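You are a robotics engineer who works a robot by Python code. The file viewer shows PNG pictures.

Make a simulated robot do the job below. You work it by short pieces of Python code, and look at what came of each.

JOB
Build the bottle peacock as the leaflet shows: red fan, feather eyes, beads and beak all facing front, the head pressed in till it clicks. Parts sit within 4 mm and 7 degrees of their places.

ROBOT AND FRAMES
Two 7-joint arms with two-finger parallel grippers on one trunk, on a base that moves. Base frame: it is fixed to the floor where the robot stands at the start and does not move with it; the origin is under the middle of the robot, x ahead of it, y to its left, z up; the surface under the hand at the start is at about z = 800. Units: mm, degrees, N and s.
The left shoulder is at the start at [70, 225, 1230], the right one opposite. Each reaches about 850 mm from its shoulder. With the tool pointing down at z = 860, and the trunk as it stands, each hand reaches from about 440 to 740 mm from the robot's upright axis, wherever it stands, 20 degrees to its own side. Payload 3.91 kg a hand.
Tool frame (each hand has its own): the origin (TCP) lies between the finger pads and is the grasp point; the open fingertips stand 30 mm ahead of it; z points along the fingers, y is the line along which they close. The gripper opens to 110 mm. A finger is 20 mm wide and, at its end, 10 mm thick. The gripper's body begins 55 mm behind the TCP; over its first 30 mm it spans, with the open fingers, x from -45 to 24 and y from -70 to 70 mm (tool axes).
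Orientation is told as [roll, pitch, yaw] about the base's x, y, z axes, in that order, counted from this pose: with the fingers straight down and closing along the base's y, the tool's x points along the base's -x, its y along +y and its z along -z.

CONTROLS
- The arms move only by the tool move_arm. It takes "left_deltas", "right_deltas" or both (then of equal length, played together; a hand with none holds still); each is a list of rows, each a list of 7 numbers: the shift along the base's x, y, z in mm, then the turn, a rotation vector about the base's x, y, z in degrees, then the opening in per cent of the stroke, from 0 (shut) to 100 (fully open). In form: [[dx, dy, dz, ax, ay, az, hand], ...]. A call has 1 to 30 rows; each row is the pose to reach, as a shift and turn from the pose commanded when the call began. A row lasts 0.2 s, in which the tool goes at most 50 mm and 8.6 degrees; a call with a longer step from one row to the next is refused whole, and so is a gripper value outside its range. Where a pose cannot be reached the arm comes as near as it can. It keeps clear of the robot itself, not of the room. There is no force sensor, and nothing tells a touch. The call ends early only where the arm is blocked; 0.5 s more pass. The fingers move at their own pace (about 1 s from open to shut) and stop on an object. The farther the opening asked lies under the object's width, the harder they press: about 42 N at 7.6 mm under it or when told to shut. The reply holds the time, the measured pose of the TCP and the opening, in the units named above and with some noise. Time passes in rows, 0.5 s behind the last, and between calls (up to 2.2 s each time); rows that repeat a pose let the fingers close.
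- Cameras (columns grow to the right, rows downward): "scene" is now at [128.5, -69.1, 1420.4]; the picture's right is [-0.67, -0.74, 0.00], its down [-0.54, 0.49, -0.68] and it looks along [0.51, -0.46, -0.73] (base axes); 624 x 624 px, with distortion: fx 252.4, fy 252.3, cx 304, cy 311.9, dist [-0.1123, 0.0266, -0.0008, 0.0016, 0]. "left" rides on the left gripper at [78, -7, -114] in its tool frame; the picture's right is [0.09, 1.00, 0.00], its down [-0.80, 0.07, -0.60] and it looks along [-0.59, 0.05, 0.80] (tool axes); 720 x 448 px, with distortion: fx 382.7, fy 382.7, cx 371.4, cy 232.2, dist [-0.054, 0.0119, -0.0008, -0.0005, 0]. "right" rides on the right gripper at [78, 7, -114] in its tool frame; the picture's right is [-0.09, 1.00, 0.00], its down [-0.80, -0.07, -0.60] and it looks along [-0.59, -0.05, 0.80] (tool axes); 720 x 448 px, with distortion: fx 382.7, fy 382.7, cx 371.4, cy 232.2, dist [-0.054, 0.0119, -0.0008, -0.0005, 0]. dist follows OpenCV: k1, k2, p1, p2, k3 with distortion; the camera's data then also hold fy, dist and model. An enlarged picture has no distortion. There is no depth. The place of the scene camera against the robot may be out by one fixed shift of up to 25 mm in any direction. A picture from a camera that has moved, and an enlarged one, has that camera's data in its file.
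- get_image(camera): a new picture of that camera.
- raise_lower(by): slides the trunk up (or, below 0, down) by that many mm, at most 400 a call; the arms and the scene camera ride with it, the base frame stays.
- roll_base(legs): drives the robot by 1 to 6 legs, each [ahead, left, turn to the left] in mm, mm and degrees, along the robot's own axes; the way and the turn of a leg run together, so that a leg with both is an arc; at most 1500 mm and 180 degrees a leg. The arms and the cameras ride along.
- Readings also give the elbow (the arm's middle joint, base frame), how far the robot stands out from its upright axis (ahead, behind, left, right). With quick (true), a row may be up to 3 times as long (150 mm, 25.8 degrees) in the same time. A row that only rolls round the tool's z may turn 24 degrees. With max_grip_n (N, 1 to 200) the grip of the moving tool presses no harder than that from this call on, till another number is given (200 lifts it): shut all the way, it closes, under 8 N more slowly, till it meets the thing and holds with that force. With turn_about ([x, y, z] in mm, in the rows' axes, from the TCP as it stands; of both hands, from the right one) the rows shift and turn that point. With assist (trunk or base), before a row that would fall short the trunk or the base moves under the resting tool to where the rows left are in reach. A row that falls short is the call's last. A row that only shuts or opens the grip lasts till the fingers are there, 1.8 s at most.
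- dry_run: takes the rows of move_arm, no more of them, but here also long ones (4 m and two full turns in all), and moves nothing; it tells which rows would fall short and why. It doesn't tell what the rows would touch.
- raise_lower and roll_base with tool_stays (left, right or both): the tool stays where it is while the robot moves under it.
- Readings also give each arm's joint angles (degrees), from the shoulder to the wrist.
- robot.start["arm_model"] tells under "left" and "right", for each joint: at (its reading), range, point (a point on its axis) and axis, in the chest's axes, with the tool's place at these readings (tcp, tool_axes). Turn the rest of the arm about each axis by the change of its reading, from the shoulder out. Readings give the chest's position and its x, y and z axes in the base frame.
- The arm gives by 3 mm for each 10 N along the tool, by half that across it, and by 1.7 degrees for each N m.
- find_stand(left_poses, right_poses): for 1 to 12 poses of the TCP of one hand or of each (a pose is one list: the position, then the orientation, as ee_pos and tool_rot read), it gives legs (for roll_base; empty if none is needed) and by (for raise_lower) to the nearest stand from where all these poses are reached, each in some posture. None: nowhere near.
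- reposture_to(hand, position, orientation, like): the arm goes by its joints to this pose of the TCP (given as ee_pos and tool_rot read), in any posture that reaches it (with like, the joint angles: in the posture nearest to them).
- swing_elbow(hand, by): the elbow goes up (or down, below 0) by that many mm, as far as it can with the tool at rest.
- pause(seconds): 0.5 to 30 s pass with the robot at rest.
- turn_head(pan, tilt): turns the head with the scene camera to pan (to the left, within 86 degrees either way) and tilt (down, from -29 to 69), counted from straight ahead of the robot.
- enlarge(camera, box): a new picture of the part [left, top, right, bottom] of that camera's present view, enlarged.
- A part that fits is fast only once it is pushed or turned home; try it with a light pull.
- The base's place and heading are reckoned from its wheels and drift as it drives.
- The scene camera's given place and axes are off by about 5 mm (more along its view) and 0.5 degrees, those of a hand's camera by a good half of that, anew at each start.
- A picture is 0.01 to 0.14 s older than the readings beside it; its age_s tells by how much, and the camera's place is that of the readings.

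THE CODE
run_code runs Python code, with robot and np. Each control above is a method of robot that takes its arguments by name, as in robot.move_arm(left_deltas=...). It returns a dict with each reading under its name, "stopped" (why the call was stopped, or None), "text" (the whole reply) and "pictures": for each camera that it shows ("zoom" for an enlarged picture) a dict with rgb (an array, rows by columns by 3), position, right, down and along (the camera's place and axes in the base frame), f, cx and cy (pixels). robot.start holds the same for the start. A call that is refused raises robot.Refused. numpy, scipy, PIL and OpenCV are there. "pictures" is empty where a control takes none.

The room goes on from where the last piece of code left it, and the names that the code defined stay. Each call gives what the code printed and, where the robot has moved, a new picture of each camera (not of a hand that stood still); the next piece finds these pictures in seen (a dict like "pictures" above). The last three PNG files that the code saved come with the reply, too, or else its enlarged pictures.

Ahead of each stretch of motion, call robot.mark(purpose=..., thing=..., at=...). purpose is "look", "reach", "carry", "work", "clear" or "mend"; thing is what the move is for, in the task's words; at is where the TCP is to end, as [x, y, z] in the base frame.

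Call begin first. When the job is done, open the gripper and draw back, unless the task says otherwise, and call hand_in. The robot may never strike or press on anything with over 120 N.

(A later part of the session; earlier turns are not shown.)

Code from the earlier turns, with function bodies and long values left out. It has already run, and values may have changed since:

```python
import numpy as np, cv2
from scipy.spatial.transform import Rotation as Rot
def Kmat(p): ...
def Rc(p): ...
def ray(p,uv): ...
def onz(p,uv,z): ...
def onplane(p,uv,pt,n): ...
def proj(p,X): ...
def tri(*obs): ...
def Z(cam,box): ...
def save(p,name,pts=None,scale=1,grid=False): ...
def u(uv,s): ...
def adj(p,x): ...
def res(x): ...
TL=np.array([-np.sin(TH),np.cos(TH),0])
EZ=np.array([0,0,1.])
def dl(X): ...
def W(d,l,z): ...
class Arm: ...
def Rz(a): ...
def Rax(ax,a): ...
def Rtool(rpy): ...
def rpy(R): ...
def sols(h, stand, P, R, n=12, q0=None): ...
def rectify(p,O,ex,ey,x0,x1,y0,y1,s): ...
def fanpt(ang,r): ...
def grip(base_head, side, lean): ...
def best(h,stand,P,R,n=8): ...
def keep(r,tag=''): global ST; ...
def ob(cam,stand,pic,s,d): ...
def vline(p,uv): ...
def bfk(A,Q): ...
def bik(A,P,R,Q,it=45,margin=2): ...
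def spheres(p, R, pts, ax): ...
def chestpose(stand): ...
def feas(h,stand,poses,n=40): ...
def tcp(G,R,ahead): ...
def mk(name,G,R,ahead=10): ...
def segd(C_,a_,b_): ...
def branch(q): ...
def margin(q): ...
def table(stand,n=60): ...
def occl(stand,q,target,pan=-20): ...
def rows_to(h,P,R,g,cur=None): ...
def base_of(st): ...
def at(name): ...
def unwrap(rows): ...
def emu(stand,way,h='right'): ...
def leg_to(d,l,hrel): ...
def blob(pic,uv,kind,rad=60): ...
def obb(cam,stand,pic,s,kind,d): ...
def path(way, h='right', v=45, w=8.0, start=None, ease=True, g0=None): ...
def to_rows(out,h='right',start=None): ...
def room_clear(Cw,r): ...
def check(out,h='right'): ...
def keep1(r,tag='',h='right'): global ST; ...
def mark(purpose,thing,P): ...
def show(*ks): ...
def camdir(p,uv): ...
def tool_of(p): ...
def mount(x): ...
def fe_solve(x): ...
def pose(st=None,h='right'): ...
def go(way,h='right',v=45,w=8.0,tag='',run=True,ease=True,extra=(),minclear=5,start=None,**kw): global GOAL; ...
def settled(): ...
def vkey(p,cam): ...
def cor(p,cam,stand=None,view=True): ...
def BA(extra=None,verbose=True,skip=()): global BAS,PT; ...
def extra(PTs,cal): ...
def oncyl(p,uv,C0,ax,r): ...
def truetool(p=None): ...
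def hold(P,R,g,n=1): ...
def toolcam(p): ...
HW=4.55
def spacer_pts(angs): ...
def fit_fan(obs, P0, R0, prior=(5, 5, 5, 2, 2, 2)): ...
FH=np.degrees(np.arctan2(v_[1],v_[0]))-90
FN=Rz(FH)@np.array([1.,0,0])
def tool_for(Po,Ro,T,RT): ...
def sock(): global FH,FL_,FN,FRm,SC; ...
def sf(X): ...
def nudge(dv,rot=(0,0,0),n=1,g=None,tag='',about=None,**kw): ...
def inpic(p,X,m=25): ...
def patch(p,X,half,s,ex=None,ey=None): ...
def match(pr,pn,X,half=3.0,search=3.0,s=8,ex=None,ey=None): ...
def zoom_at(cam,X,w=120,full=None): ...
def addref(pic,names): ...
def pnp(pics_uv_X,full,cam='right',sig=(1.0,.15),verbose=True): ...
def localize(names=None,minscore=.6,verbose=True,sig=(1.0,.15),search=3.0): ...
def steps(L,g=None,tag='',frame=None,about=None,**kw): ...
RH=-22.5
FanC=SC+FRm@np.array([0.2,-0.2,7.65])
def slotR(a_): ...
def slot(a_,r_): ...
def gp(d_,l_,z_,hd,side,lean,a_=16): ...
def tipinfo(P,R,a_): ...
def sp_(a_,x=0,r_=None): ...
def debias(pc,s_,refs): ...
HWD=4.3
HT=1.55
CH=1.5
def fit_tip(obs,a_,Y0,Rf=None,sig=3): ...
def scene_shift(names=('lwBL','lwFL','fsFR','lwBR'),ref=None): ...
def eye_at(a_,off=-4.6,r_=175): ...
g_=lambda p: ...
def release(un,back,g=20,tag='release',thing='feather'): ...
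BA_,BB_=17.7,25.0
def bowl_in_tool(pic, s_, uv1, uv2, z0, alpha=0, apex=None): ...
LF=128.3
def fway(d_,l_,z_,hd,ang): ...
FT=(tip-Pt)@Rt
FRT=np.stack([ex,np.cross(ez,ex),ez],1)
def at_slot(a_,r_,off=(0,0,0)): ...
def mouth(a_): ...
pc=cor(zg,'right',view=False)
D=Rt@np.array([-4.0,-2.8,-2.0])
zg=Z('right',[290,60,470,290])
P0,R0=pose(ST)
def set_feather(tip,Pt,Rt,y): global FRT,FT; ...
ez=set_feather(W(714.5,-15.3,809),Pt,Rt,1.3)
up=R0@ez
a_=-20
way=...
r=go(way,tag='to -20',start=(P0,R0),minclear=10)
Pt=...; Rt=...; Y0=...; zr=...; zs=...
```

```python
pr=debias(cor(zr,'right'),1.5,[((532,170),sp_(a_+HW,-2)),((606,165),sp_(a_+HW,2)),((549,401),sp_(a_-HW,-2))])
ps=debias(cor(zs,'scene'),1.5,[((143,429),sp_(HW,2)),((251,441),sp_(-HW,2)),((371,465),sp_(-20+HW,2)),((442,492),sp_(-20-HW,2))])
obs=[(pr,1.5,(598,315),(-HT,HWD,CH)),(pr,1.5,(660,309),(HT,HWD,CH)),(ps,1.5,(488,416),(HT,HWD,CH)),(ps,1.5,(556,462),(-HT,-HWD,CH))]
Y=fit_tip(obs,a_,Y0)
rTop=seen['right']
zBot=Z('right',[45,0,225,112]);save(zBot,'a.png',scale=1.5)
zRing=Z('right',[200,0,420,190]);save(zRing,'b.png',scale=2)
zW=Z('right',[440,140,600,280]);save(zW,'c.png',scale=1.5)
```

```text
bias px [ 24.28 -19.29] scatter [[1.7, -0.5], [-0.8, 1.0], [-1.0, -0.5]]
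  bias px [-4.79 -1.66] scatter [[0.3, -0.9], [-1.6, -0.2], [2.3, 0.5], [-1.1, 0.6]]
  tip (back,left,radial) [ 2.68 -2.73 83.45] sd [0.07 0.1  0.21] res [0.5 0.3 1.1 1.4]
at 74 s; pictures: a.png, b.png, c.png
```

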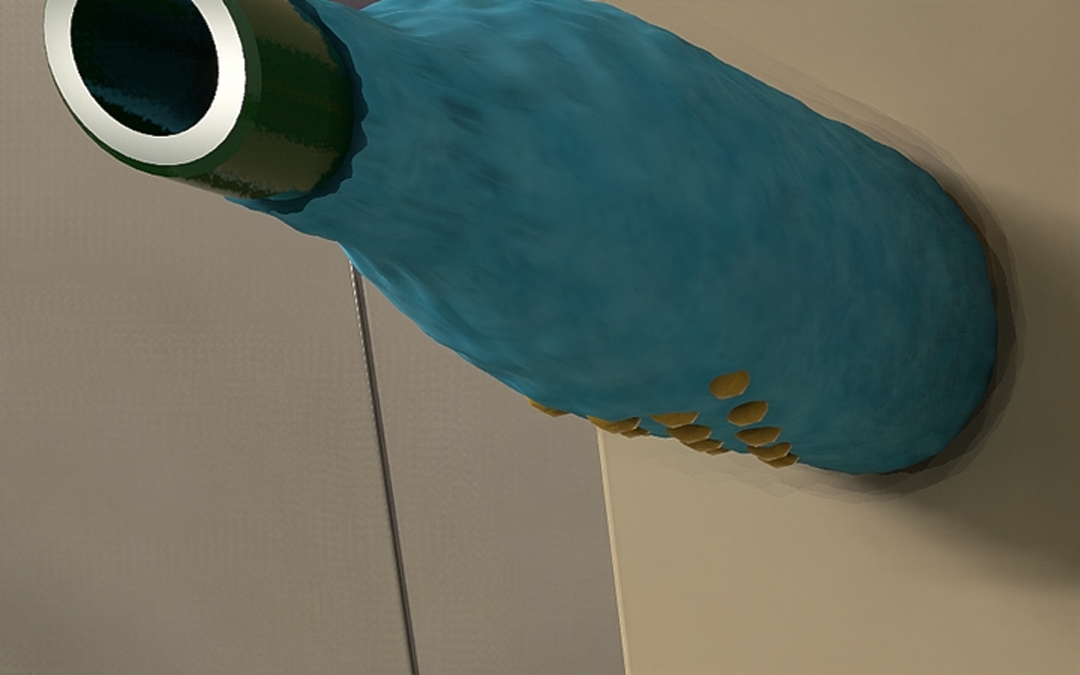

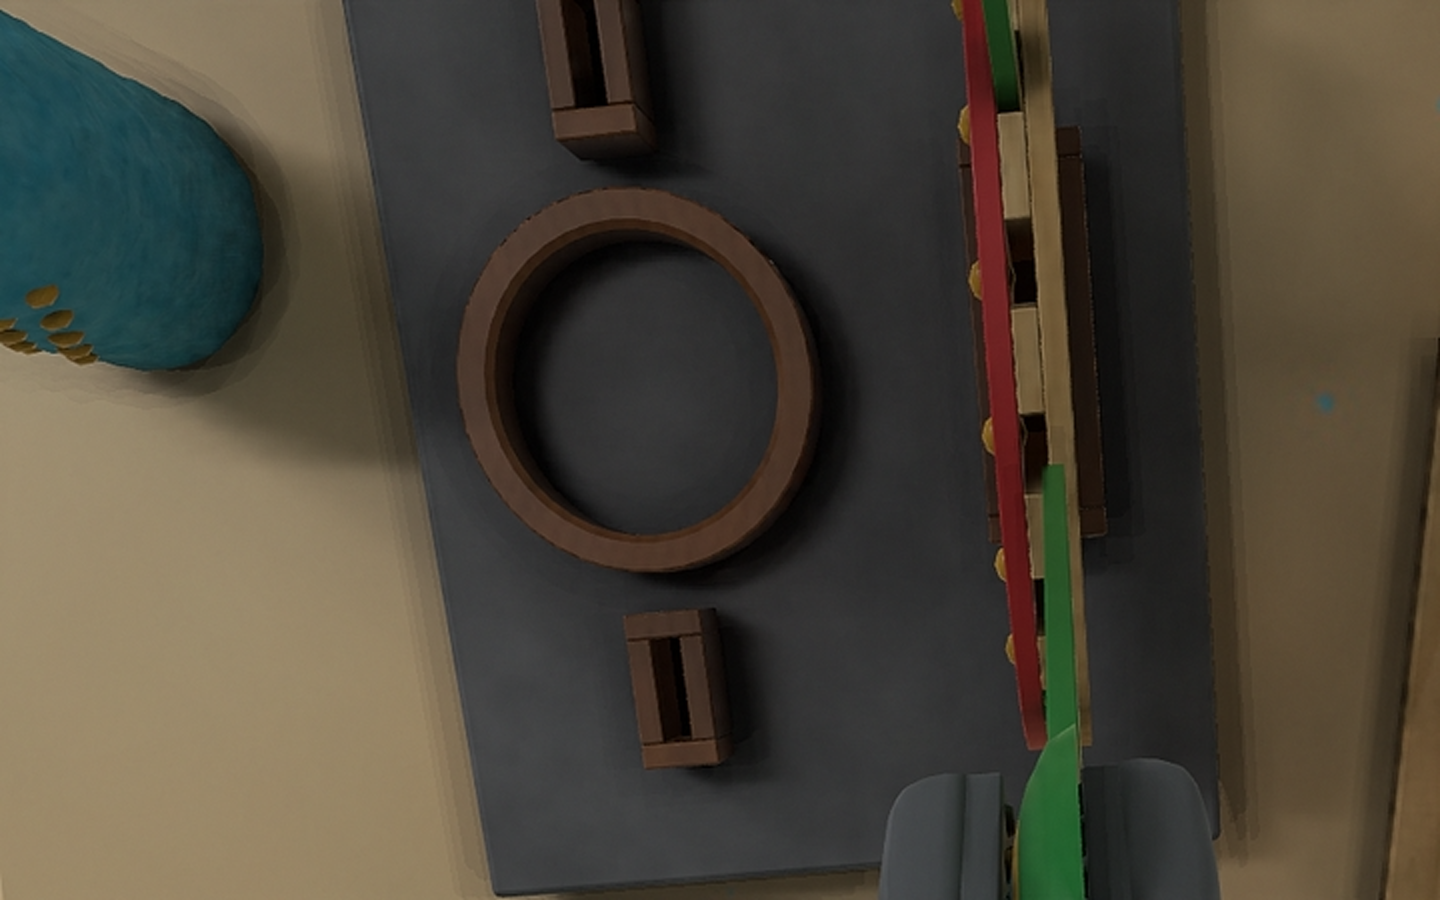

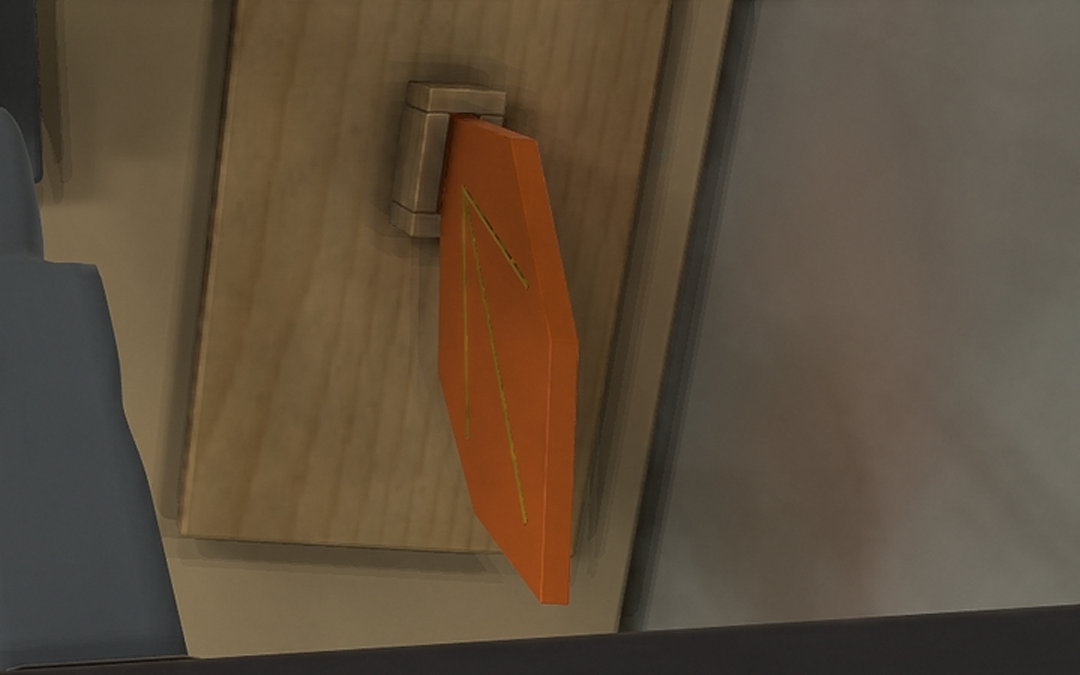

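```python
Rs=slotR(a_)
mark('work','green feather',pose(ST)[0]+Rs@np.array([-2.6,2.5,-39]))
r=steps([(-2.6,2.5,-4),(-2.6,2.5,-10.8)],frame=Rs,tag='mouth -20')
zr=zoom_at('right',slot(a_,76),w=80);save(zr,'a.png',scale=1.5)
zs=zoom_at('scene',slot(a_,80),w=40);save(zs,'b.png',scale=1.5)
```

```text
mouth -20 stopped: None t 75.3 dl [ 688.65 -435.95 1055.7 ] [-0.2, 20.0, -105.3] gap 6.0 q [11.7, 134.0, -83.9, 79.9, -12.8, 71.1, -154.4] elbow [ 461. -292. 1423.] chest z 1231.6
   asked [ -2.6   2.5 -10.8] [0. 0. 0.] read [ -3.87   2.14 -10.46] [ 0.    0.07 -0.09] dq [-0.6  0.7 -1.5  2.7  5.9 -1.6  4.5]
at 75 s; pictures: scene, right, a.png, b.png
```

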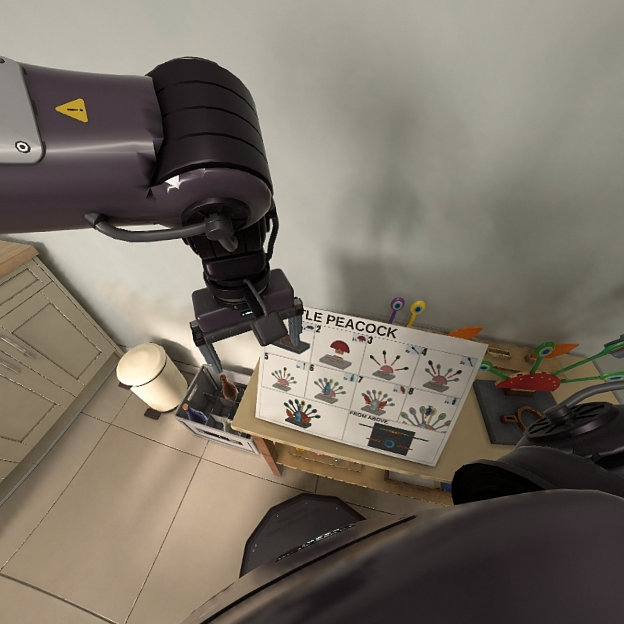

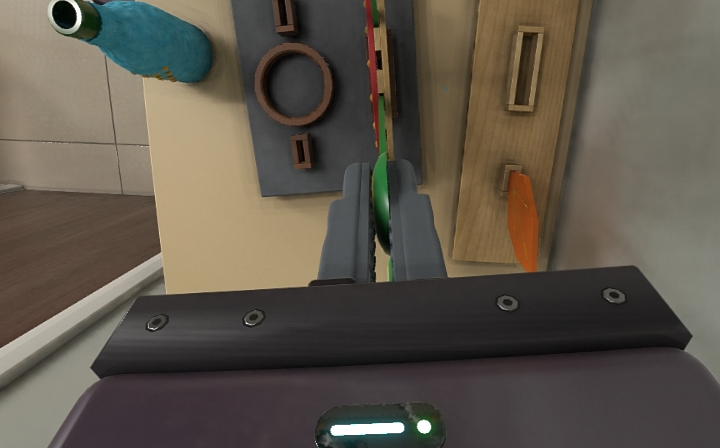

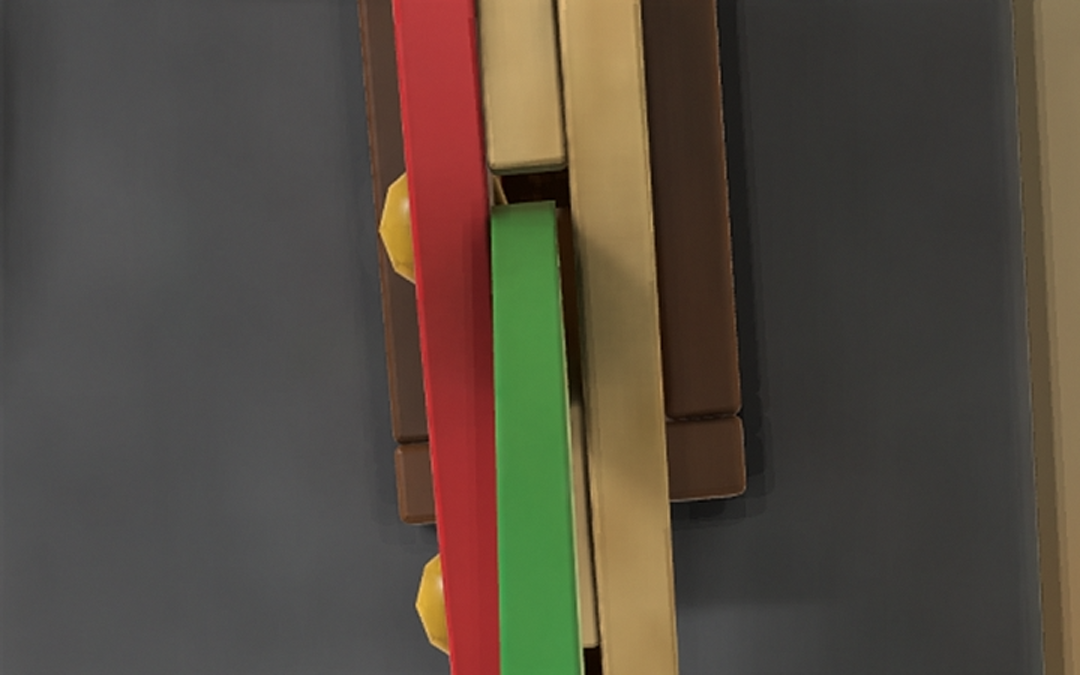

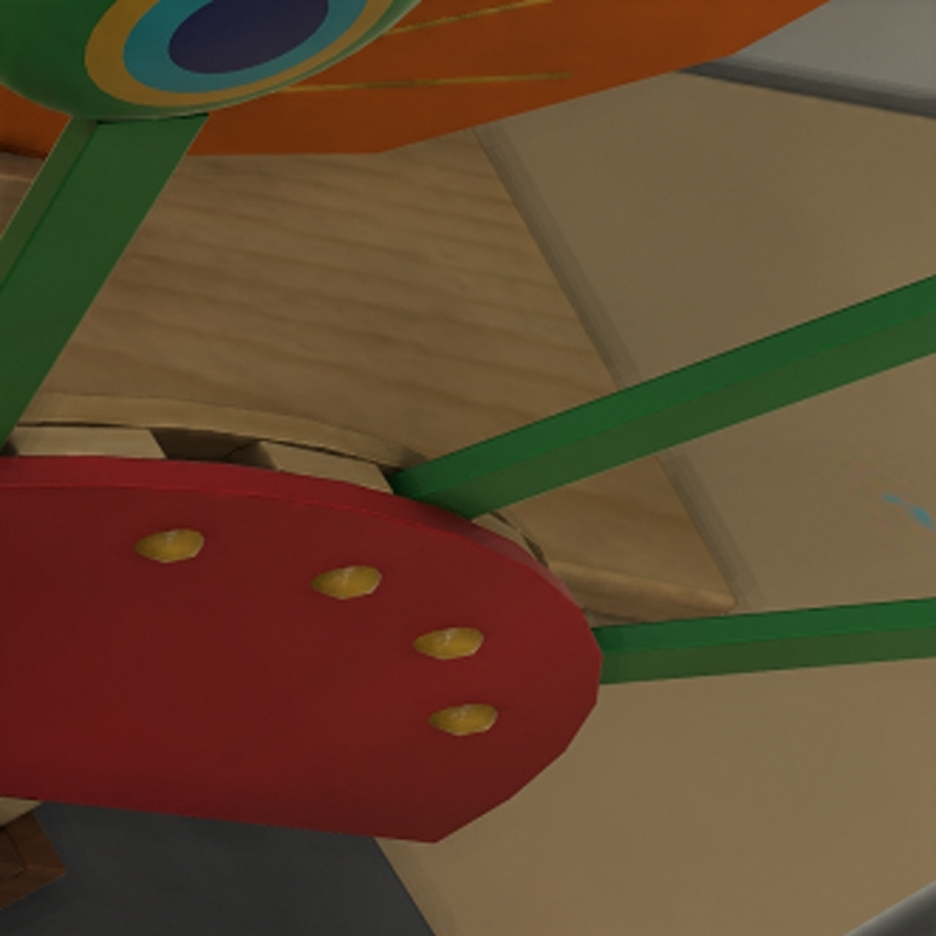

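```python
r=steps([(0.6,0,-8),(1,0,-19),(1.2,0,-27),(1.2,0,-31.5)],frame=Rs,tag='push -20')
Pt,Rt=truetool();tipinfo(Pt,Rt,a_)
zs=zoom_at('scene',slot(a_,110),w=90);save(zs,'b.png',scale=1.5)
zr=Z('right',[300,60,460,220]);save(zr,'a.png',scale=1.5)
scene_shift()
```

```text
push -20 stopped: None t 76.5 dl [ 689.23 -425.32 1031.2 ] [-0.1, 20.3, -105.2] gap 5.9 q [12.1, 131.7, -84.0, 81.0, -12.3, 67.9, -153.8] elbow [ 468. -304. 1411.] chest z 1231.0
   asked [  1.2  -0.  -31.5] [0. 0. 0.] read [  1.98   1.45 -26.6 ] [ 0.3  -0.07  0.09] dq [ 0.4 -2.3 -0.1  1.1  0.5 -3.2  0.6]
tip in slot frame (back,left,radial) [-0.64  3.38 44.73] rot [ 0.34  0.01 -0.26]
plate shift [('lwBL', [-0.16, 0.14], 0.9), ('lwFL', [-0.18, 0.17], 0.95), ('fsFR', [0.01, 0.29], 0.89), ('lwBR', [-0.16, 0.12], 0.93)]
at 76 s; pictures: scene, right, b.png, a.png
```

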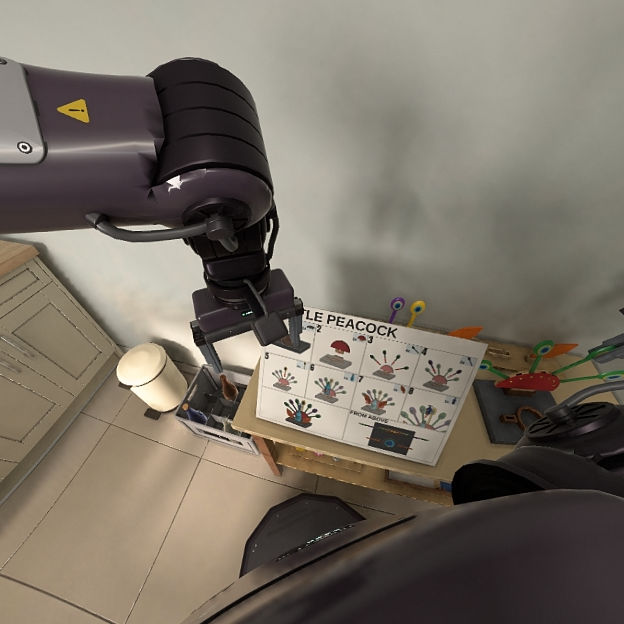

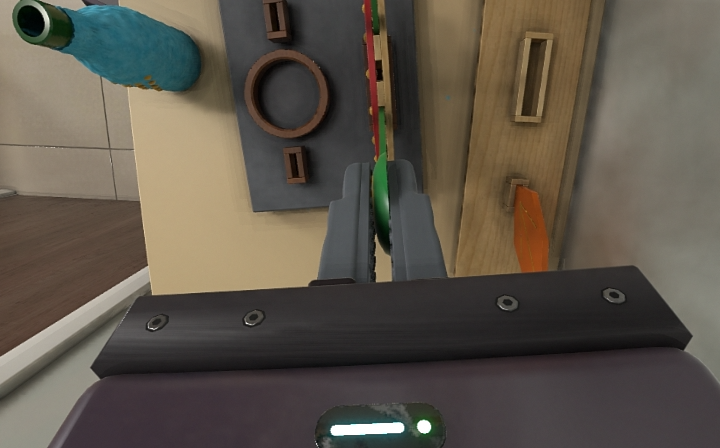

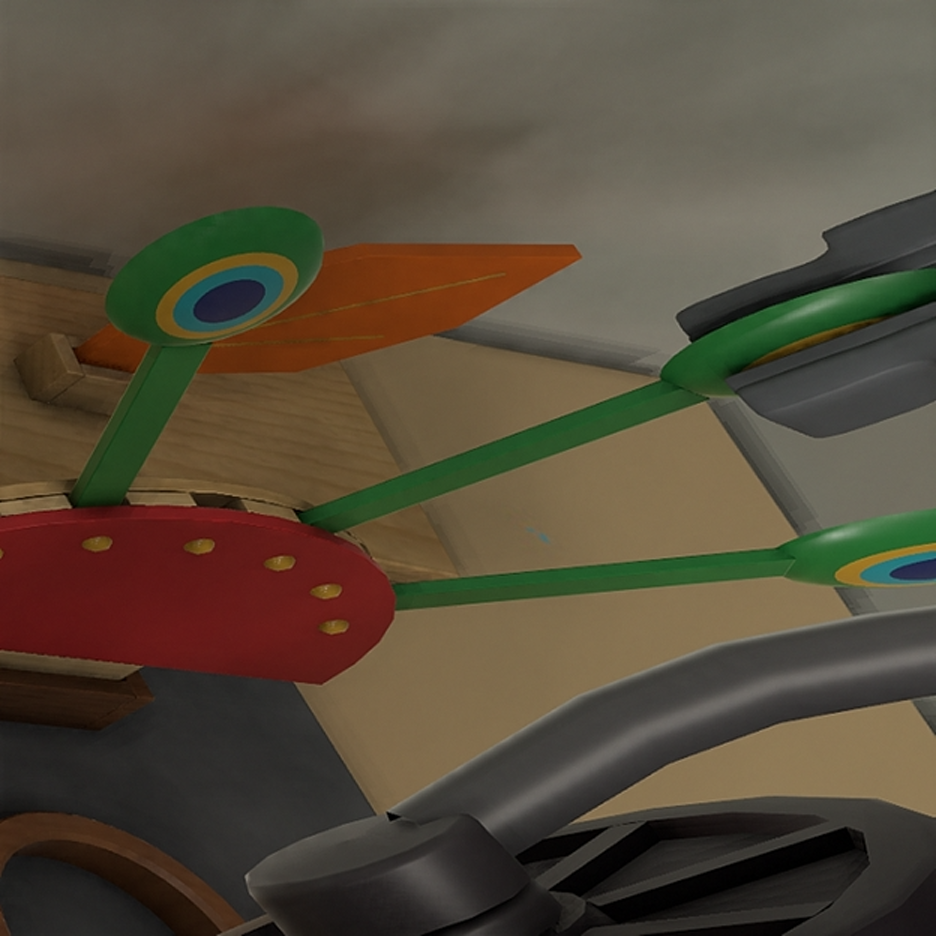

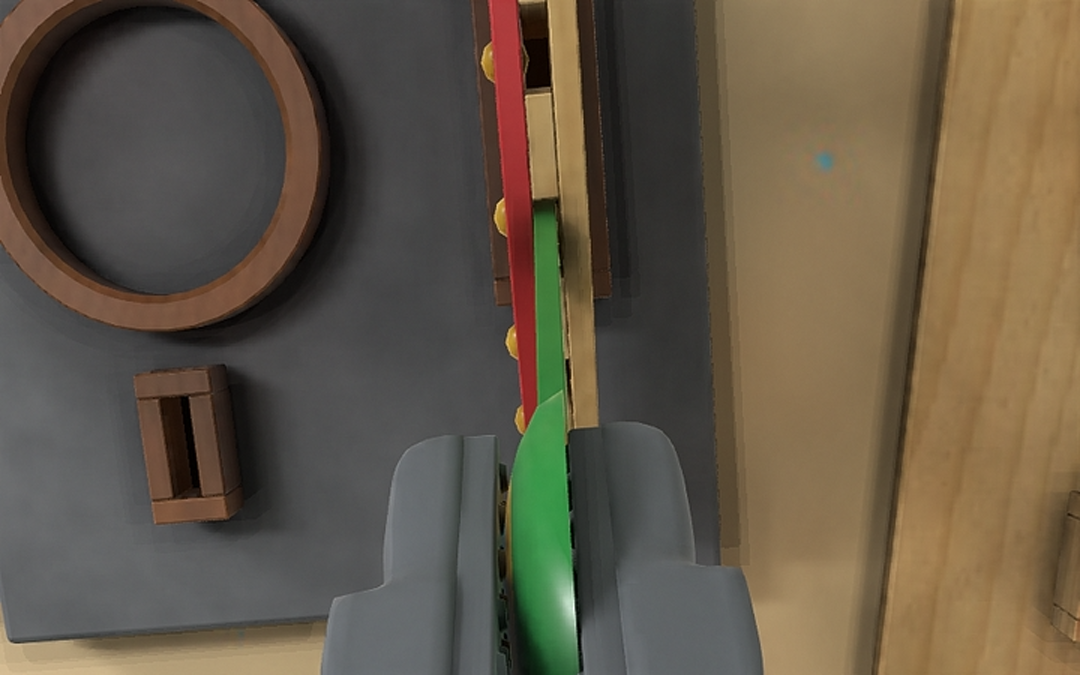

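```python
ps=debias(cor(zs,'scene'),1.5,[((191,493),sp_(HW,2)),((241,501),sp_(-HW,2)),((297,510),sp_(-20+HW,2))])
def junction(ps,uv,x,a_): 
    X=onplane(ps,u(uv,1.5),FanC+FN*x,FN);return ((X-FanC)@slotR(a_)).round(1)
print(-20,junction(ps,(662,380),HT,-20),junction(ps,(712,398),-HT,-20))
print(-60,junction(ps,(779,549),HT,-60),junction(ps,(795,578),-HT,-60))
print(20,junction(ps,(154,344),HT,20),junction(ps,(211,343),-HT,20))
zBot2=Z('right',[5,0,215,130]);save(zBot2,'a.png',scale=1.5);rTop2=seen['right']
zRing2=Z('right',[200,0,420,215]);save(zRing2,'b.png',scale=2)
```

```text
bias px [-0.94 -1.24] scatter [[-0.6, -1.0], [-1.0, 1.0], [1.6, -0.0]]
-20 [  1.5   4.3 148. ] [ -1.6  -4.5 150.2]
-60 [  1.6   2.7 148.1] [ -1.5  -7.7 151.3]
20 [  1.6   7.8 147.9] [ -1.5  -0.1 152. ]
at 76 s; pictures: a.png, b.png
```

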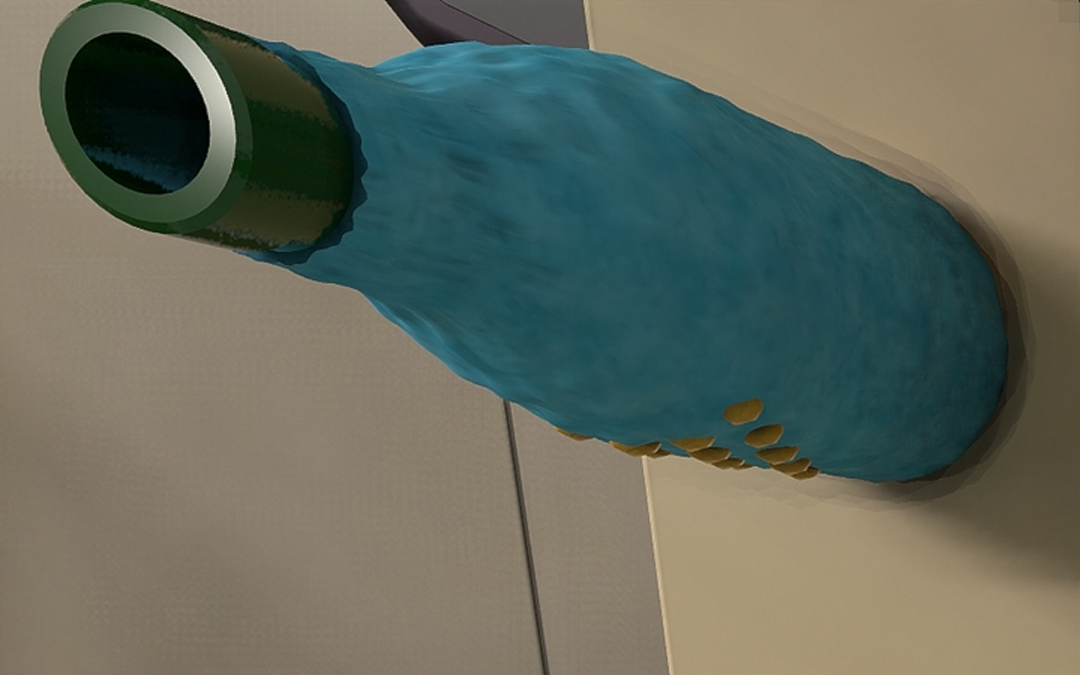

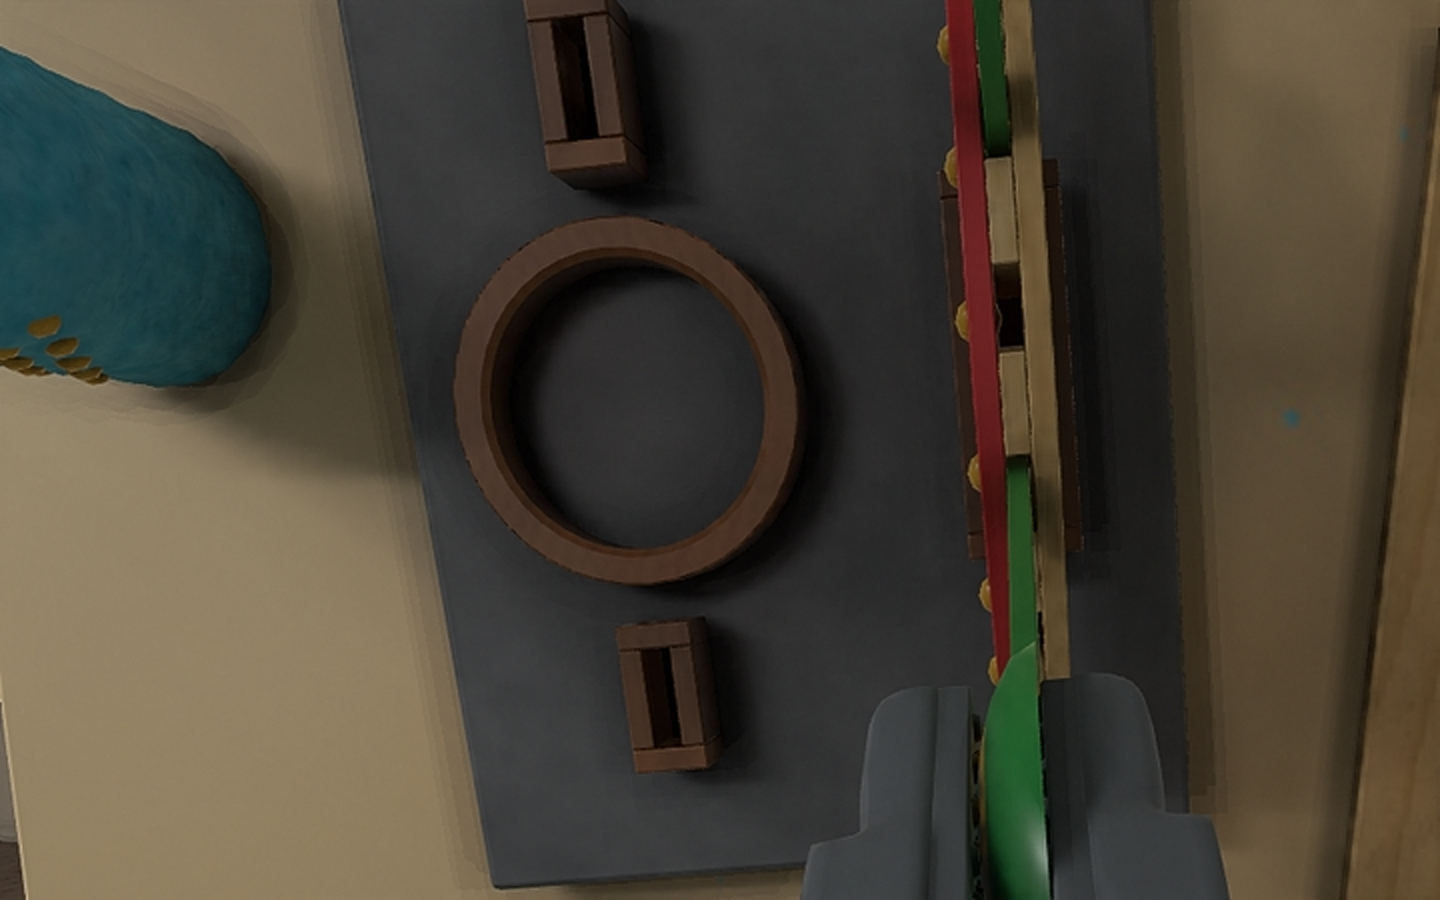

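```python
tc=toolcam(zr);FT_keep=FT.copy();FRT_keep=FRT.copy()
for al in (10,14,18):
    Rg=grip(RH,1,-al);Gg=W(715.7,38.8,937.3);Pg=tcp(Gg,Rg,14)
    set_feather(W(717,38.8,809),Pg,Rg,1.3)
    way=[at_slot(40,105,FN*30),at_slot(40,95),at_slot(40,83),at_slot(40,60),at_slot(40,42)]
    print(al,check(path(way,start=pose(ST))[-5:]), 'cam',[dl(P+R@np.array([80,4,-115])).round(0) for P,R,g in way[-3:]])
    print('  tip px',proj(toolcam(seen['right']),FT+FRT[:,1]*4.3).round(0),'bowl top px 153')
FT=FT_keep;FRT=FRT_keep
zl=Z('scene',[240,290,330,380]);save(zl,'a.png',scale=1.5)
```

```text
FT raw [-22.28   1.3  140.35]
10 ({'back': (133, 0), 'side': (343, 0), 'leaf': (3, 4), 'table': (160, 4)}, array([  -7.,  140.,  -32.,  128.,  -58.,    5., -119.]), 0.0) cam [array([ 649.,  -95., 1087.]), array([ 651., -110., 1069.]), array([ 653., -121., 1055.])]
  tip px [[381. 127.]] bowl top px 153
FT raw [-31.04   1.3  138.49]
14 ({'back': (133, 0), 'side': (330, 0), 'leaf': (5, 4), 'table': (160, 4)}, array([  -3.,  140.,  -36.,  128.,  -55.,    7., -123.]), 0.0) cam [array([ 650., -100., 1096.]), array([ 652., -115., 1078.]), array([ 653., -126., 1064.])]
  tip px [[382. 140.]] bowl top px 153
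FT raw [-39.65   1.3  136.02]
18 ({'back': (132, 0), 'side': (327, 0), 'leaf': (10, 4), 'table': (161, 4)}, array([   2.,  140.,  -40.,  127.,  -52.,    9., -126.]), 0.0) cam [array([ 651., -106., 1105.]), array([ 653., -121., 1087.]), array([ 654., -132., 1073.])]
  tip px [[383. 153.]] bowl top px 153
at 76 s; pictures: a.png
```

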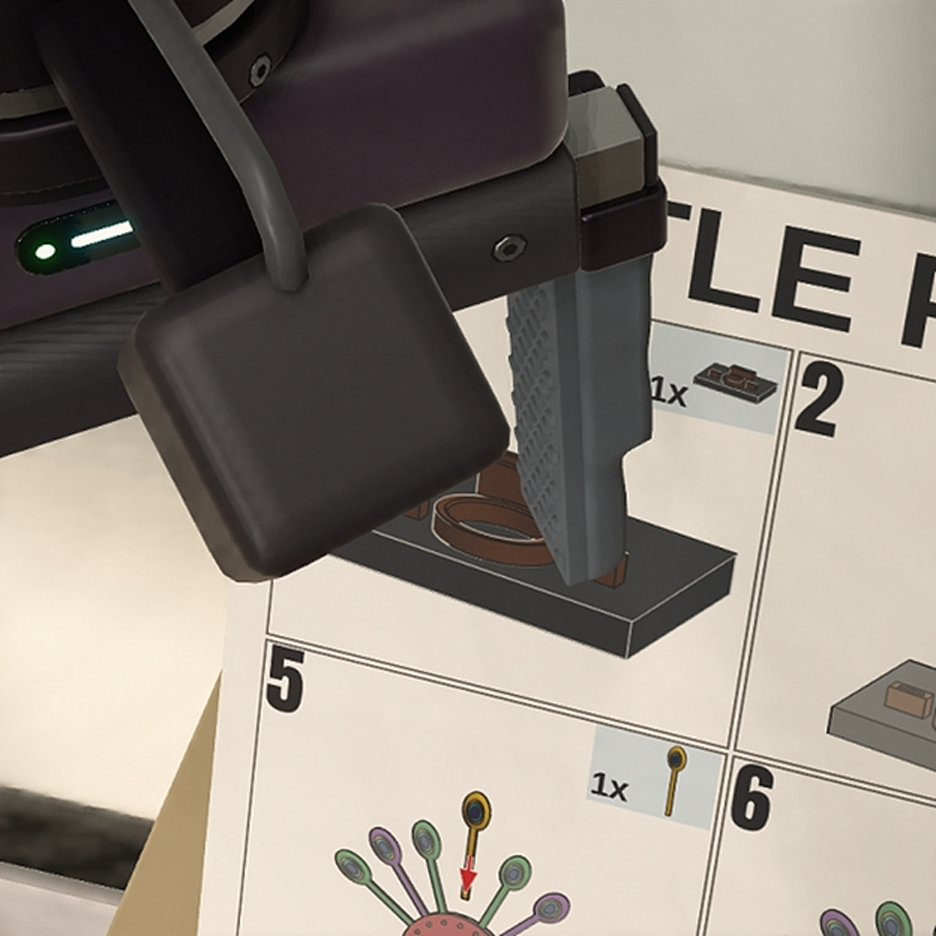

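```python
r=release(Rs[:,2]*4.5,52,g=20,thing='green feather')
Rg=Rax(TL,-1.5)@grip(RH,1,-16);Gg=W(712.9-1.5,38.8-3,937.3+3);Pg=tcp(Gg,Rg,20)
P0,R0=pose(ST)
way=[(W(712,-415,1110),grip(FH,1,-17),20),(W(750,-280,1105),grip(RH,1,-16),20),(W(735,-70,1055),Rg,20),(tcp(Gg,Rg,85),Rg,20),(tcp(Gg,Rg,50),Rg,20),(Pg,Rg,20)]
mark('reach','purple feather',Pg)
r=go(way,tag='to Pf',start=(P0,R0),minclear=10)
if r:
    zg=Z('right',[290,60,470,290]);save(zg,'a.png',scale=1.5)
```

```text
release stopped: None t 78.1 dl [ 691.7 -445.4 1079.5] [-0.2, 19.9, -105.2] gap 21.6 q [10.4, 135.1, -83.9, 76.9, -11.4, 75.1, -153.9] elbow [ 464. -293. 1427.] chest z 1231.0
   asked [ -5.04 -18.92  53.  ] [0. 0. 0.] read [ -5.4 -19.5  48.3] [-0.36  0.2   0.03] dq [-1.7  3.4  0.1 -4.1  0.9  7.2 -0.1]
14 rows ({'back': (74, 4), 'side': (128, 0), 'leaf': (27, 13), 'table': (123, 13)}, array([-23., 132.,  -7., 118., -24.,  19., -94.]), 0.0)
to Pf stopped: None t 82.0 dl [712.6   32.26 959.4 ] [1.5, 16.1, -112.0] gap 21.6 q [-21.3, 120.5, -0.7, 118.1, -38.6, 15.8, -100.1] elbow [ 568. -251. 1366.] chest z 1231.3
   miss [ 1.7   1.97 -0.12] [0.11 0.06 0.09]
at 82 s; pictures: scene, right, a.png
```

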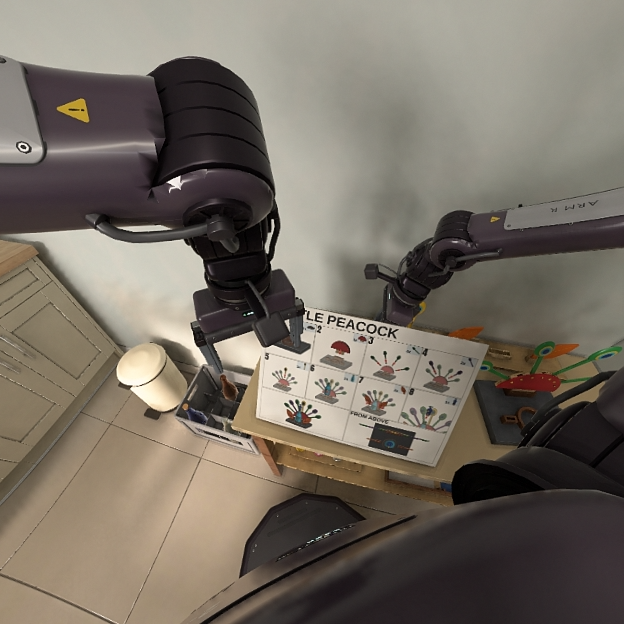

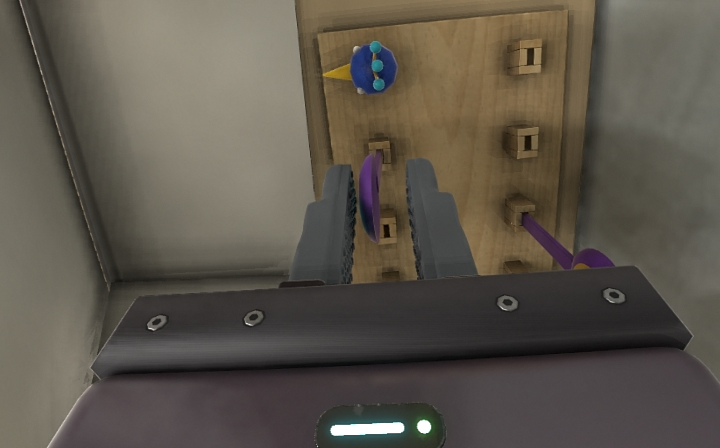

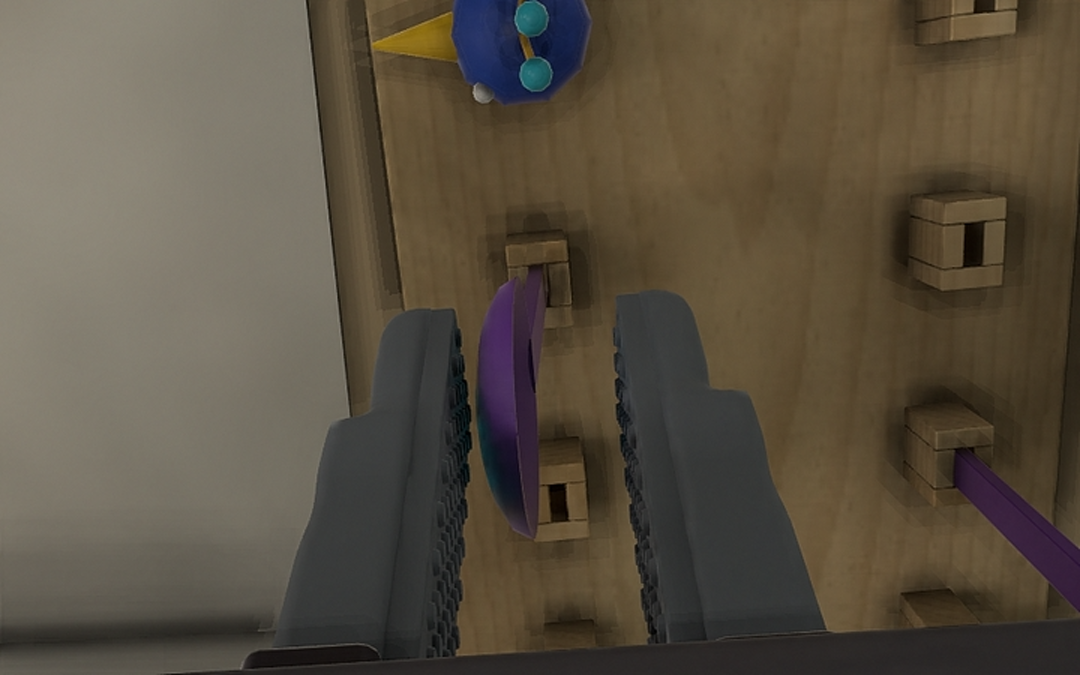

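```python
rPf=seen['right'];Pt,Rt=truetool(rPf);print(dl(Pt),'pred',(W(710.8,38.8,937.3)-Pt)@Rt)
c_,ys=bowl_in_tool(zg,1.5,(519,276),(534,539),z0=((W(710.8,38.8,937.3)-Pt)@Rt)[2],alpha=-16,apex=(477,400))
pc=cor(zg,'right',view=False)
for k,v in (('Pf FL',(506,246)),('Pf BL',(568,240)),('Pf BR',(572,325)),('G2f BL',(584,463)),('G2f BR',(589,537)),('G1b FL',(945,201)),('G1b BL',(1006,197)),('G1b FR',(944,290)),('G1b BR',(1002,285))): print(k,dl(onz(pc,u(v,1.5),833)).round(1))
zHtop=Z('right',[310,25,430,105]);save(zHtop,'a.png',scale=1.5)
```

```text
[712.89  33.75 959.98] pred [-1.44 -2.65 23.13]
bowl centre x,z [-2.77 22.01] free [-1.16 19.3 ] y of back rim / apex [-1.89 -2.46 -9.29]
Pf FL [708.1  47.4 833. ]
Pf BL [722.4  47.5 833. ]
Pf BR [722.   27.9 833. ]
G2f BL [722.7  -6.3 833. ]
G2f BR [722.8 -25.9 833. ]
G1b FL [808.   49.1 833. ]
G1b BL [821.7  48.9 833. ]
G1b FR [808.8  29.  833. ]
G1b BR [822.1  29.  833. ]
at 82 s; pictures: a.png
```

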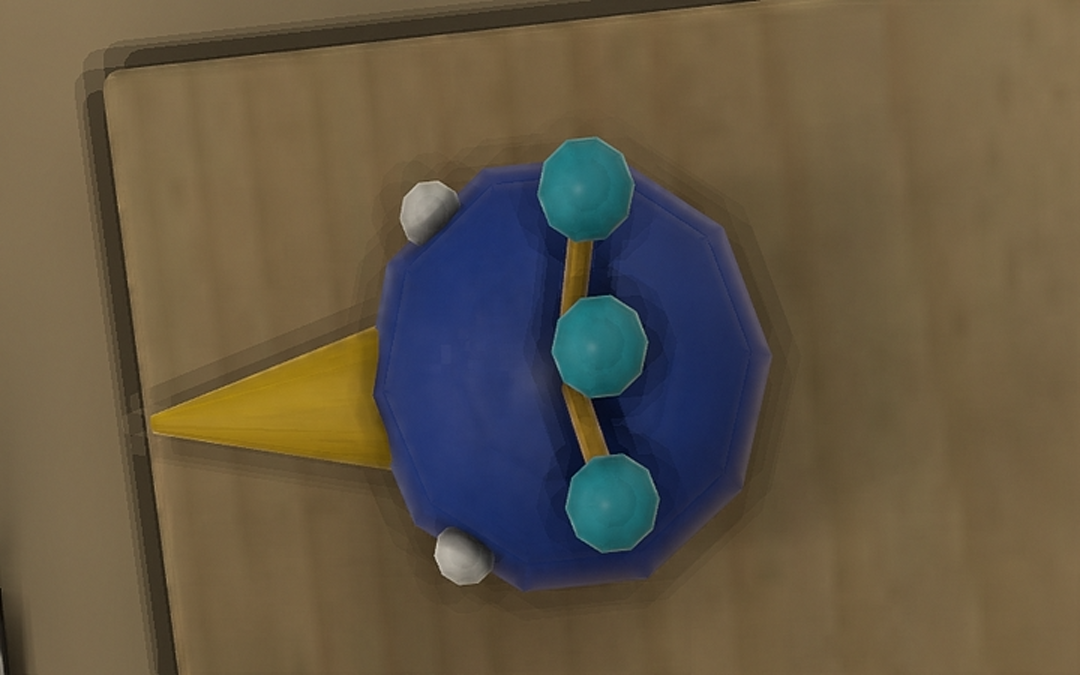

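```python
ob('right',2,zHtop,1.5,{'hBeak':(152,423),'hC1':(612,503),'hC2':(600,346),'hC3':(586,189),'hEyeR':(463,556)})
D=Rt@np.array([-2.0,-4.2,2.0]);mark('reach','purple feather',pose(ST)[0]+D)
r=steps([(*D,0,0,0,16),(*D,0,0,0,0)],frame=np.eye(3),tag='grip Pf',max_grip_n=35)
zg=Z('right',[290,60,470,290]);save(zg,'a.png',scale=1.5)
Pt,Rt=truetool();P0,R0=pose(ST)
ez=set_feather(W(715.2,38.2,809),Pt,Rt,1.0);up=R0@ez
a_=40
def at_slot(a_,r_,off=(0,0,0),tilt=0):
    Rf=slotR(a_)@Rot.from_rotvec([0,np.radians(tilt),0]).as_matrix()
    return (*tool_for(slot(a_,r_)+np.array(off,float),Rf,FT,FRT),0)
way=[(P0+up*18,R0,0),(P0+up*42,R0,0),fway(745,-50,905,RH,12),fway(745,-220,935,RH+4,32),at_slot(a_,104,FN*32,.7),at_slot(a_,96,tilt=.7),at_slot(a_,83,tilt=.7)]
for P,R,g in path(way,start=(P0,R0)): print(dl(P).round(0),'tip',sf(P+R@FT).round(0),'eye',sf(P+R@(FT+FRT[:,2]*LF)).round(0),'cam',dl(P+R@np.array([84,0,-124])).round(0))
go(way+[at_slot(a_,42,tilt=.7)],run=False,start=(P0,R0))
```

```text
grip Pf stopped: None t 83.0 dl [708.36  29.96 956.4 ] [1.7, 16.0, -112.0] gap 5.4 q [-20.2, 120.1, -1.8, 119.2, -38.7, 14.8, -100.2] elbow [ 566. -256. 1366.] chest z 1231.3
   asked [-4.34  0.32 -2.58] [0. 0. 0.] read [-4.8 -0.5 -3. ] [-0.16 -0.14 -0.06] dq [ 1.1 -0.4 -1.1  1.1 -0.1 -1.  -0.1]
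FT raw [-33.54   2.89 145.27]
[708.  30. 979.] tip [ 84. 393. -15.] eye [ 80. 393. 113.] cam [ 704.   77. 1121.]
[ 716.   16. 1012.] tip [ 88. 370.  17.] eye [ 87. 377. 145.] cam [ 713.   70. 1152.]
[ 734.  -11. 1037.] tip [ 98. 327.  44.] eye [100. 346. 170.] cam [ 733.   56. 1171.]
[ 743.  -44. 1054.] tip [101. 278.  63.] eye [104. 310. 187.] cam [ 742.   37. 1180.]
[ 742.  -84. 1059.] tip [ 93. 221.  72.] eye [ 97. 267. 191.] cam [ 738.   11. 1174.]
[ 740. -125. 1063.] tip [ 85. 164.  83.] eye [ 90. 225. 196.] cam [ 734.  -17. 1167.]
[ 728. -162. 1062.] tip [ 69. 116.  89.] eye [ 73. 188. 195.] cam [ 718.  -44. 1154.]
[ 702. -193. 1054.] tip [41. 79. 88.] eye [ 43. 159. 188.] cam [ 689.  -69. 1137.]
[ 668. -211. 1047.] tip [ 5. 62. 82.] eye [  7. 145. 180.] cam [ 653.  -85. 1126.]
[ 664. -221. 1036.] tip [ 0. 53. 71.] eye [  2. 136. 170.] cam [ 649.  -95. 1115.]
11 rows ({'back': (80, 3), 'side': (331, 0), 'leaf': (14, 10), 'table': (143, 0)}, array([   0.,  140.,  -37.,  127.,  -55.,   10., -125.]), 0.0)
at 83 s; pictures: scene, right, a.png
```

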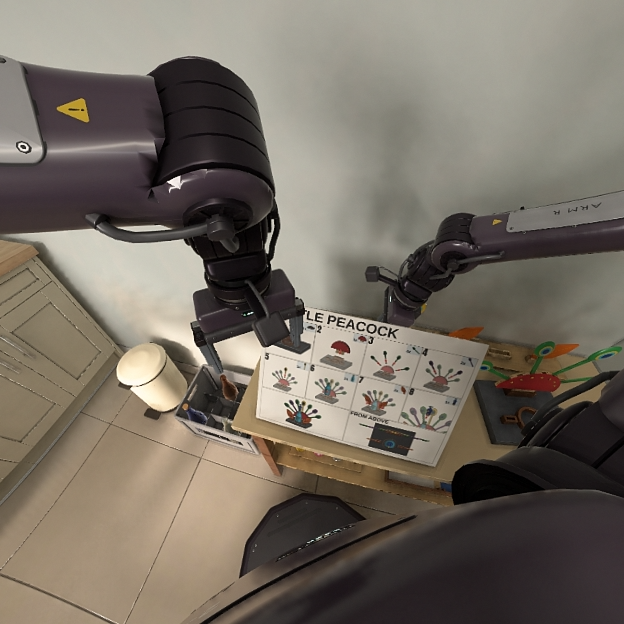

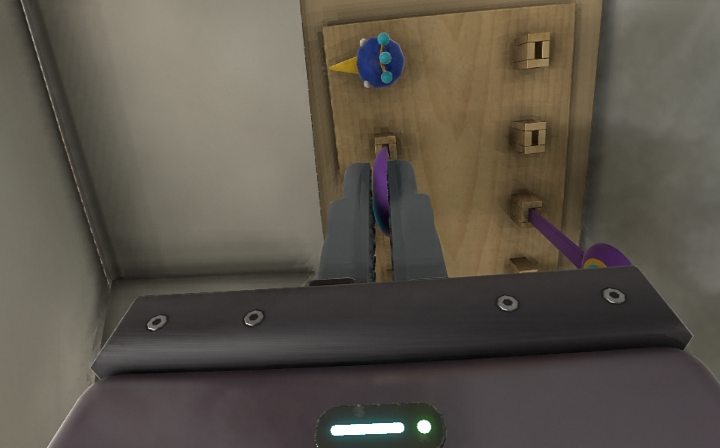

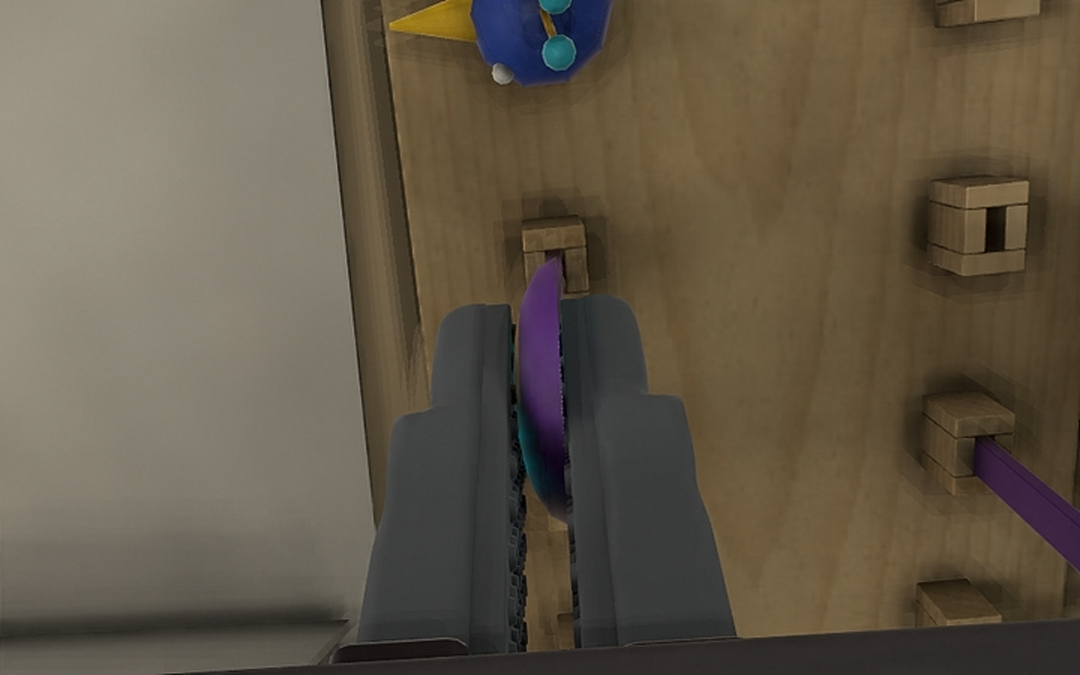

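```python
way=[(P0+up*60,R0,0),fway(742,-50,912,RH,12),fway(742,-220,938,RH+4,32),at_slot(a_,104,FN*30,.7),at_slot(a_,96,tilt=.7),at_slot(a_,84,tilt=.7)]
mark('carry','purple feather',way[-1][0])
r=go(way,tag='to +40',start=(P0,R0),minclear=10)
def look_slot(a_,r_=80):
    global zr,zs,Y0
    Pt,Rt=truetool();Y0=tipinfo(Pt,Rt,a_);m=[sp_(a_+s1*HW,s2) for s1 in(1,-1) for s2 in(2,-2)]
    zr=zoom_at('right',slot(a_,r_),w=80);save(zr,'a.png',pts=proj(cor(zr,'right'),m),scale=1.5)
    zs=zoom_at('scene',slot(a_,r_),w=40);save(zs,'b.png',pts=proj(cor(zs,'scene'),m),scale=1.5)
if r: look_slot(a_)
```

```text
10 rows ({'back': (82, 3), 'side': (325, 1), 'leaf': (27, 0), 'table': (143, 0)}, array([   2.,  144.,  -31.,  129.,  -59.,   16., -122.]), 0.0)
to +40 stopped: None t 86.2 dl [ 663.4 -221.6 1037.3] [-1.0, -23.9, -104.8] gap 5.4 q [9.7, 136.4, -30.6, 129.4, -69.8, 13.1, -124.9] elbow [ 468. -273. 1439.] chest z 1230.8
   miss [-0.51 -1.45  0.71] [-0.01  0.38  0.15]
tip in slot frame (back,left,radial) [-2.07 -0.47 84.35] rot [0.1  0.85 0.26]
at 86 s; pictures: scene, right, a.png, b.png
```

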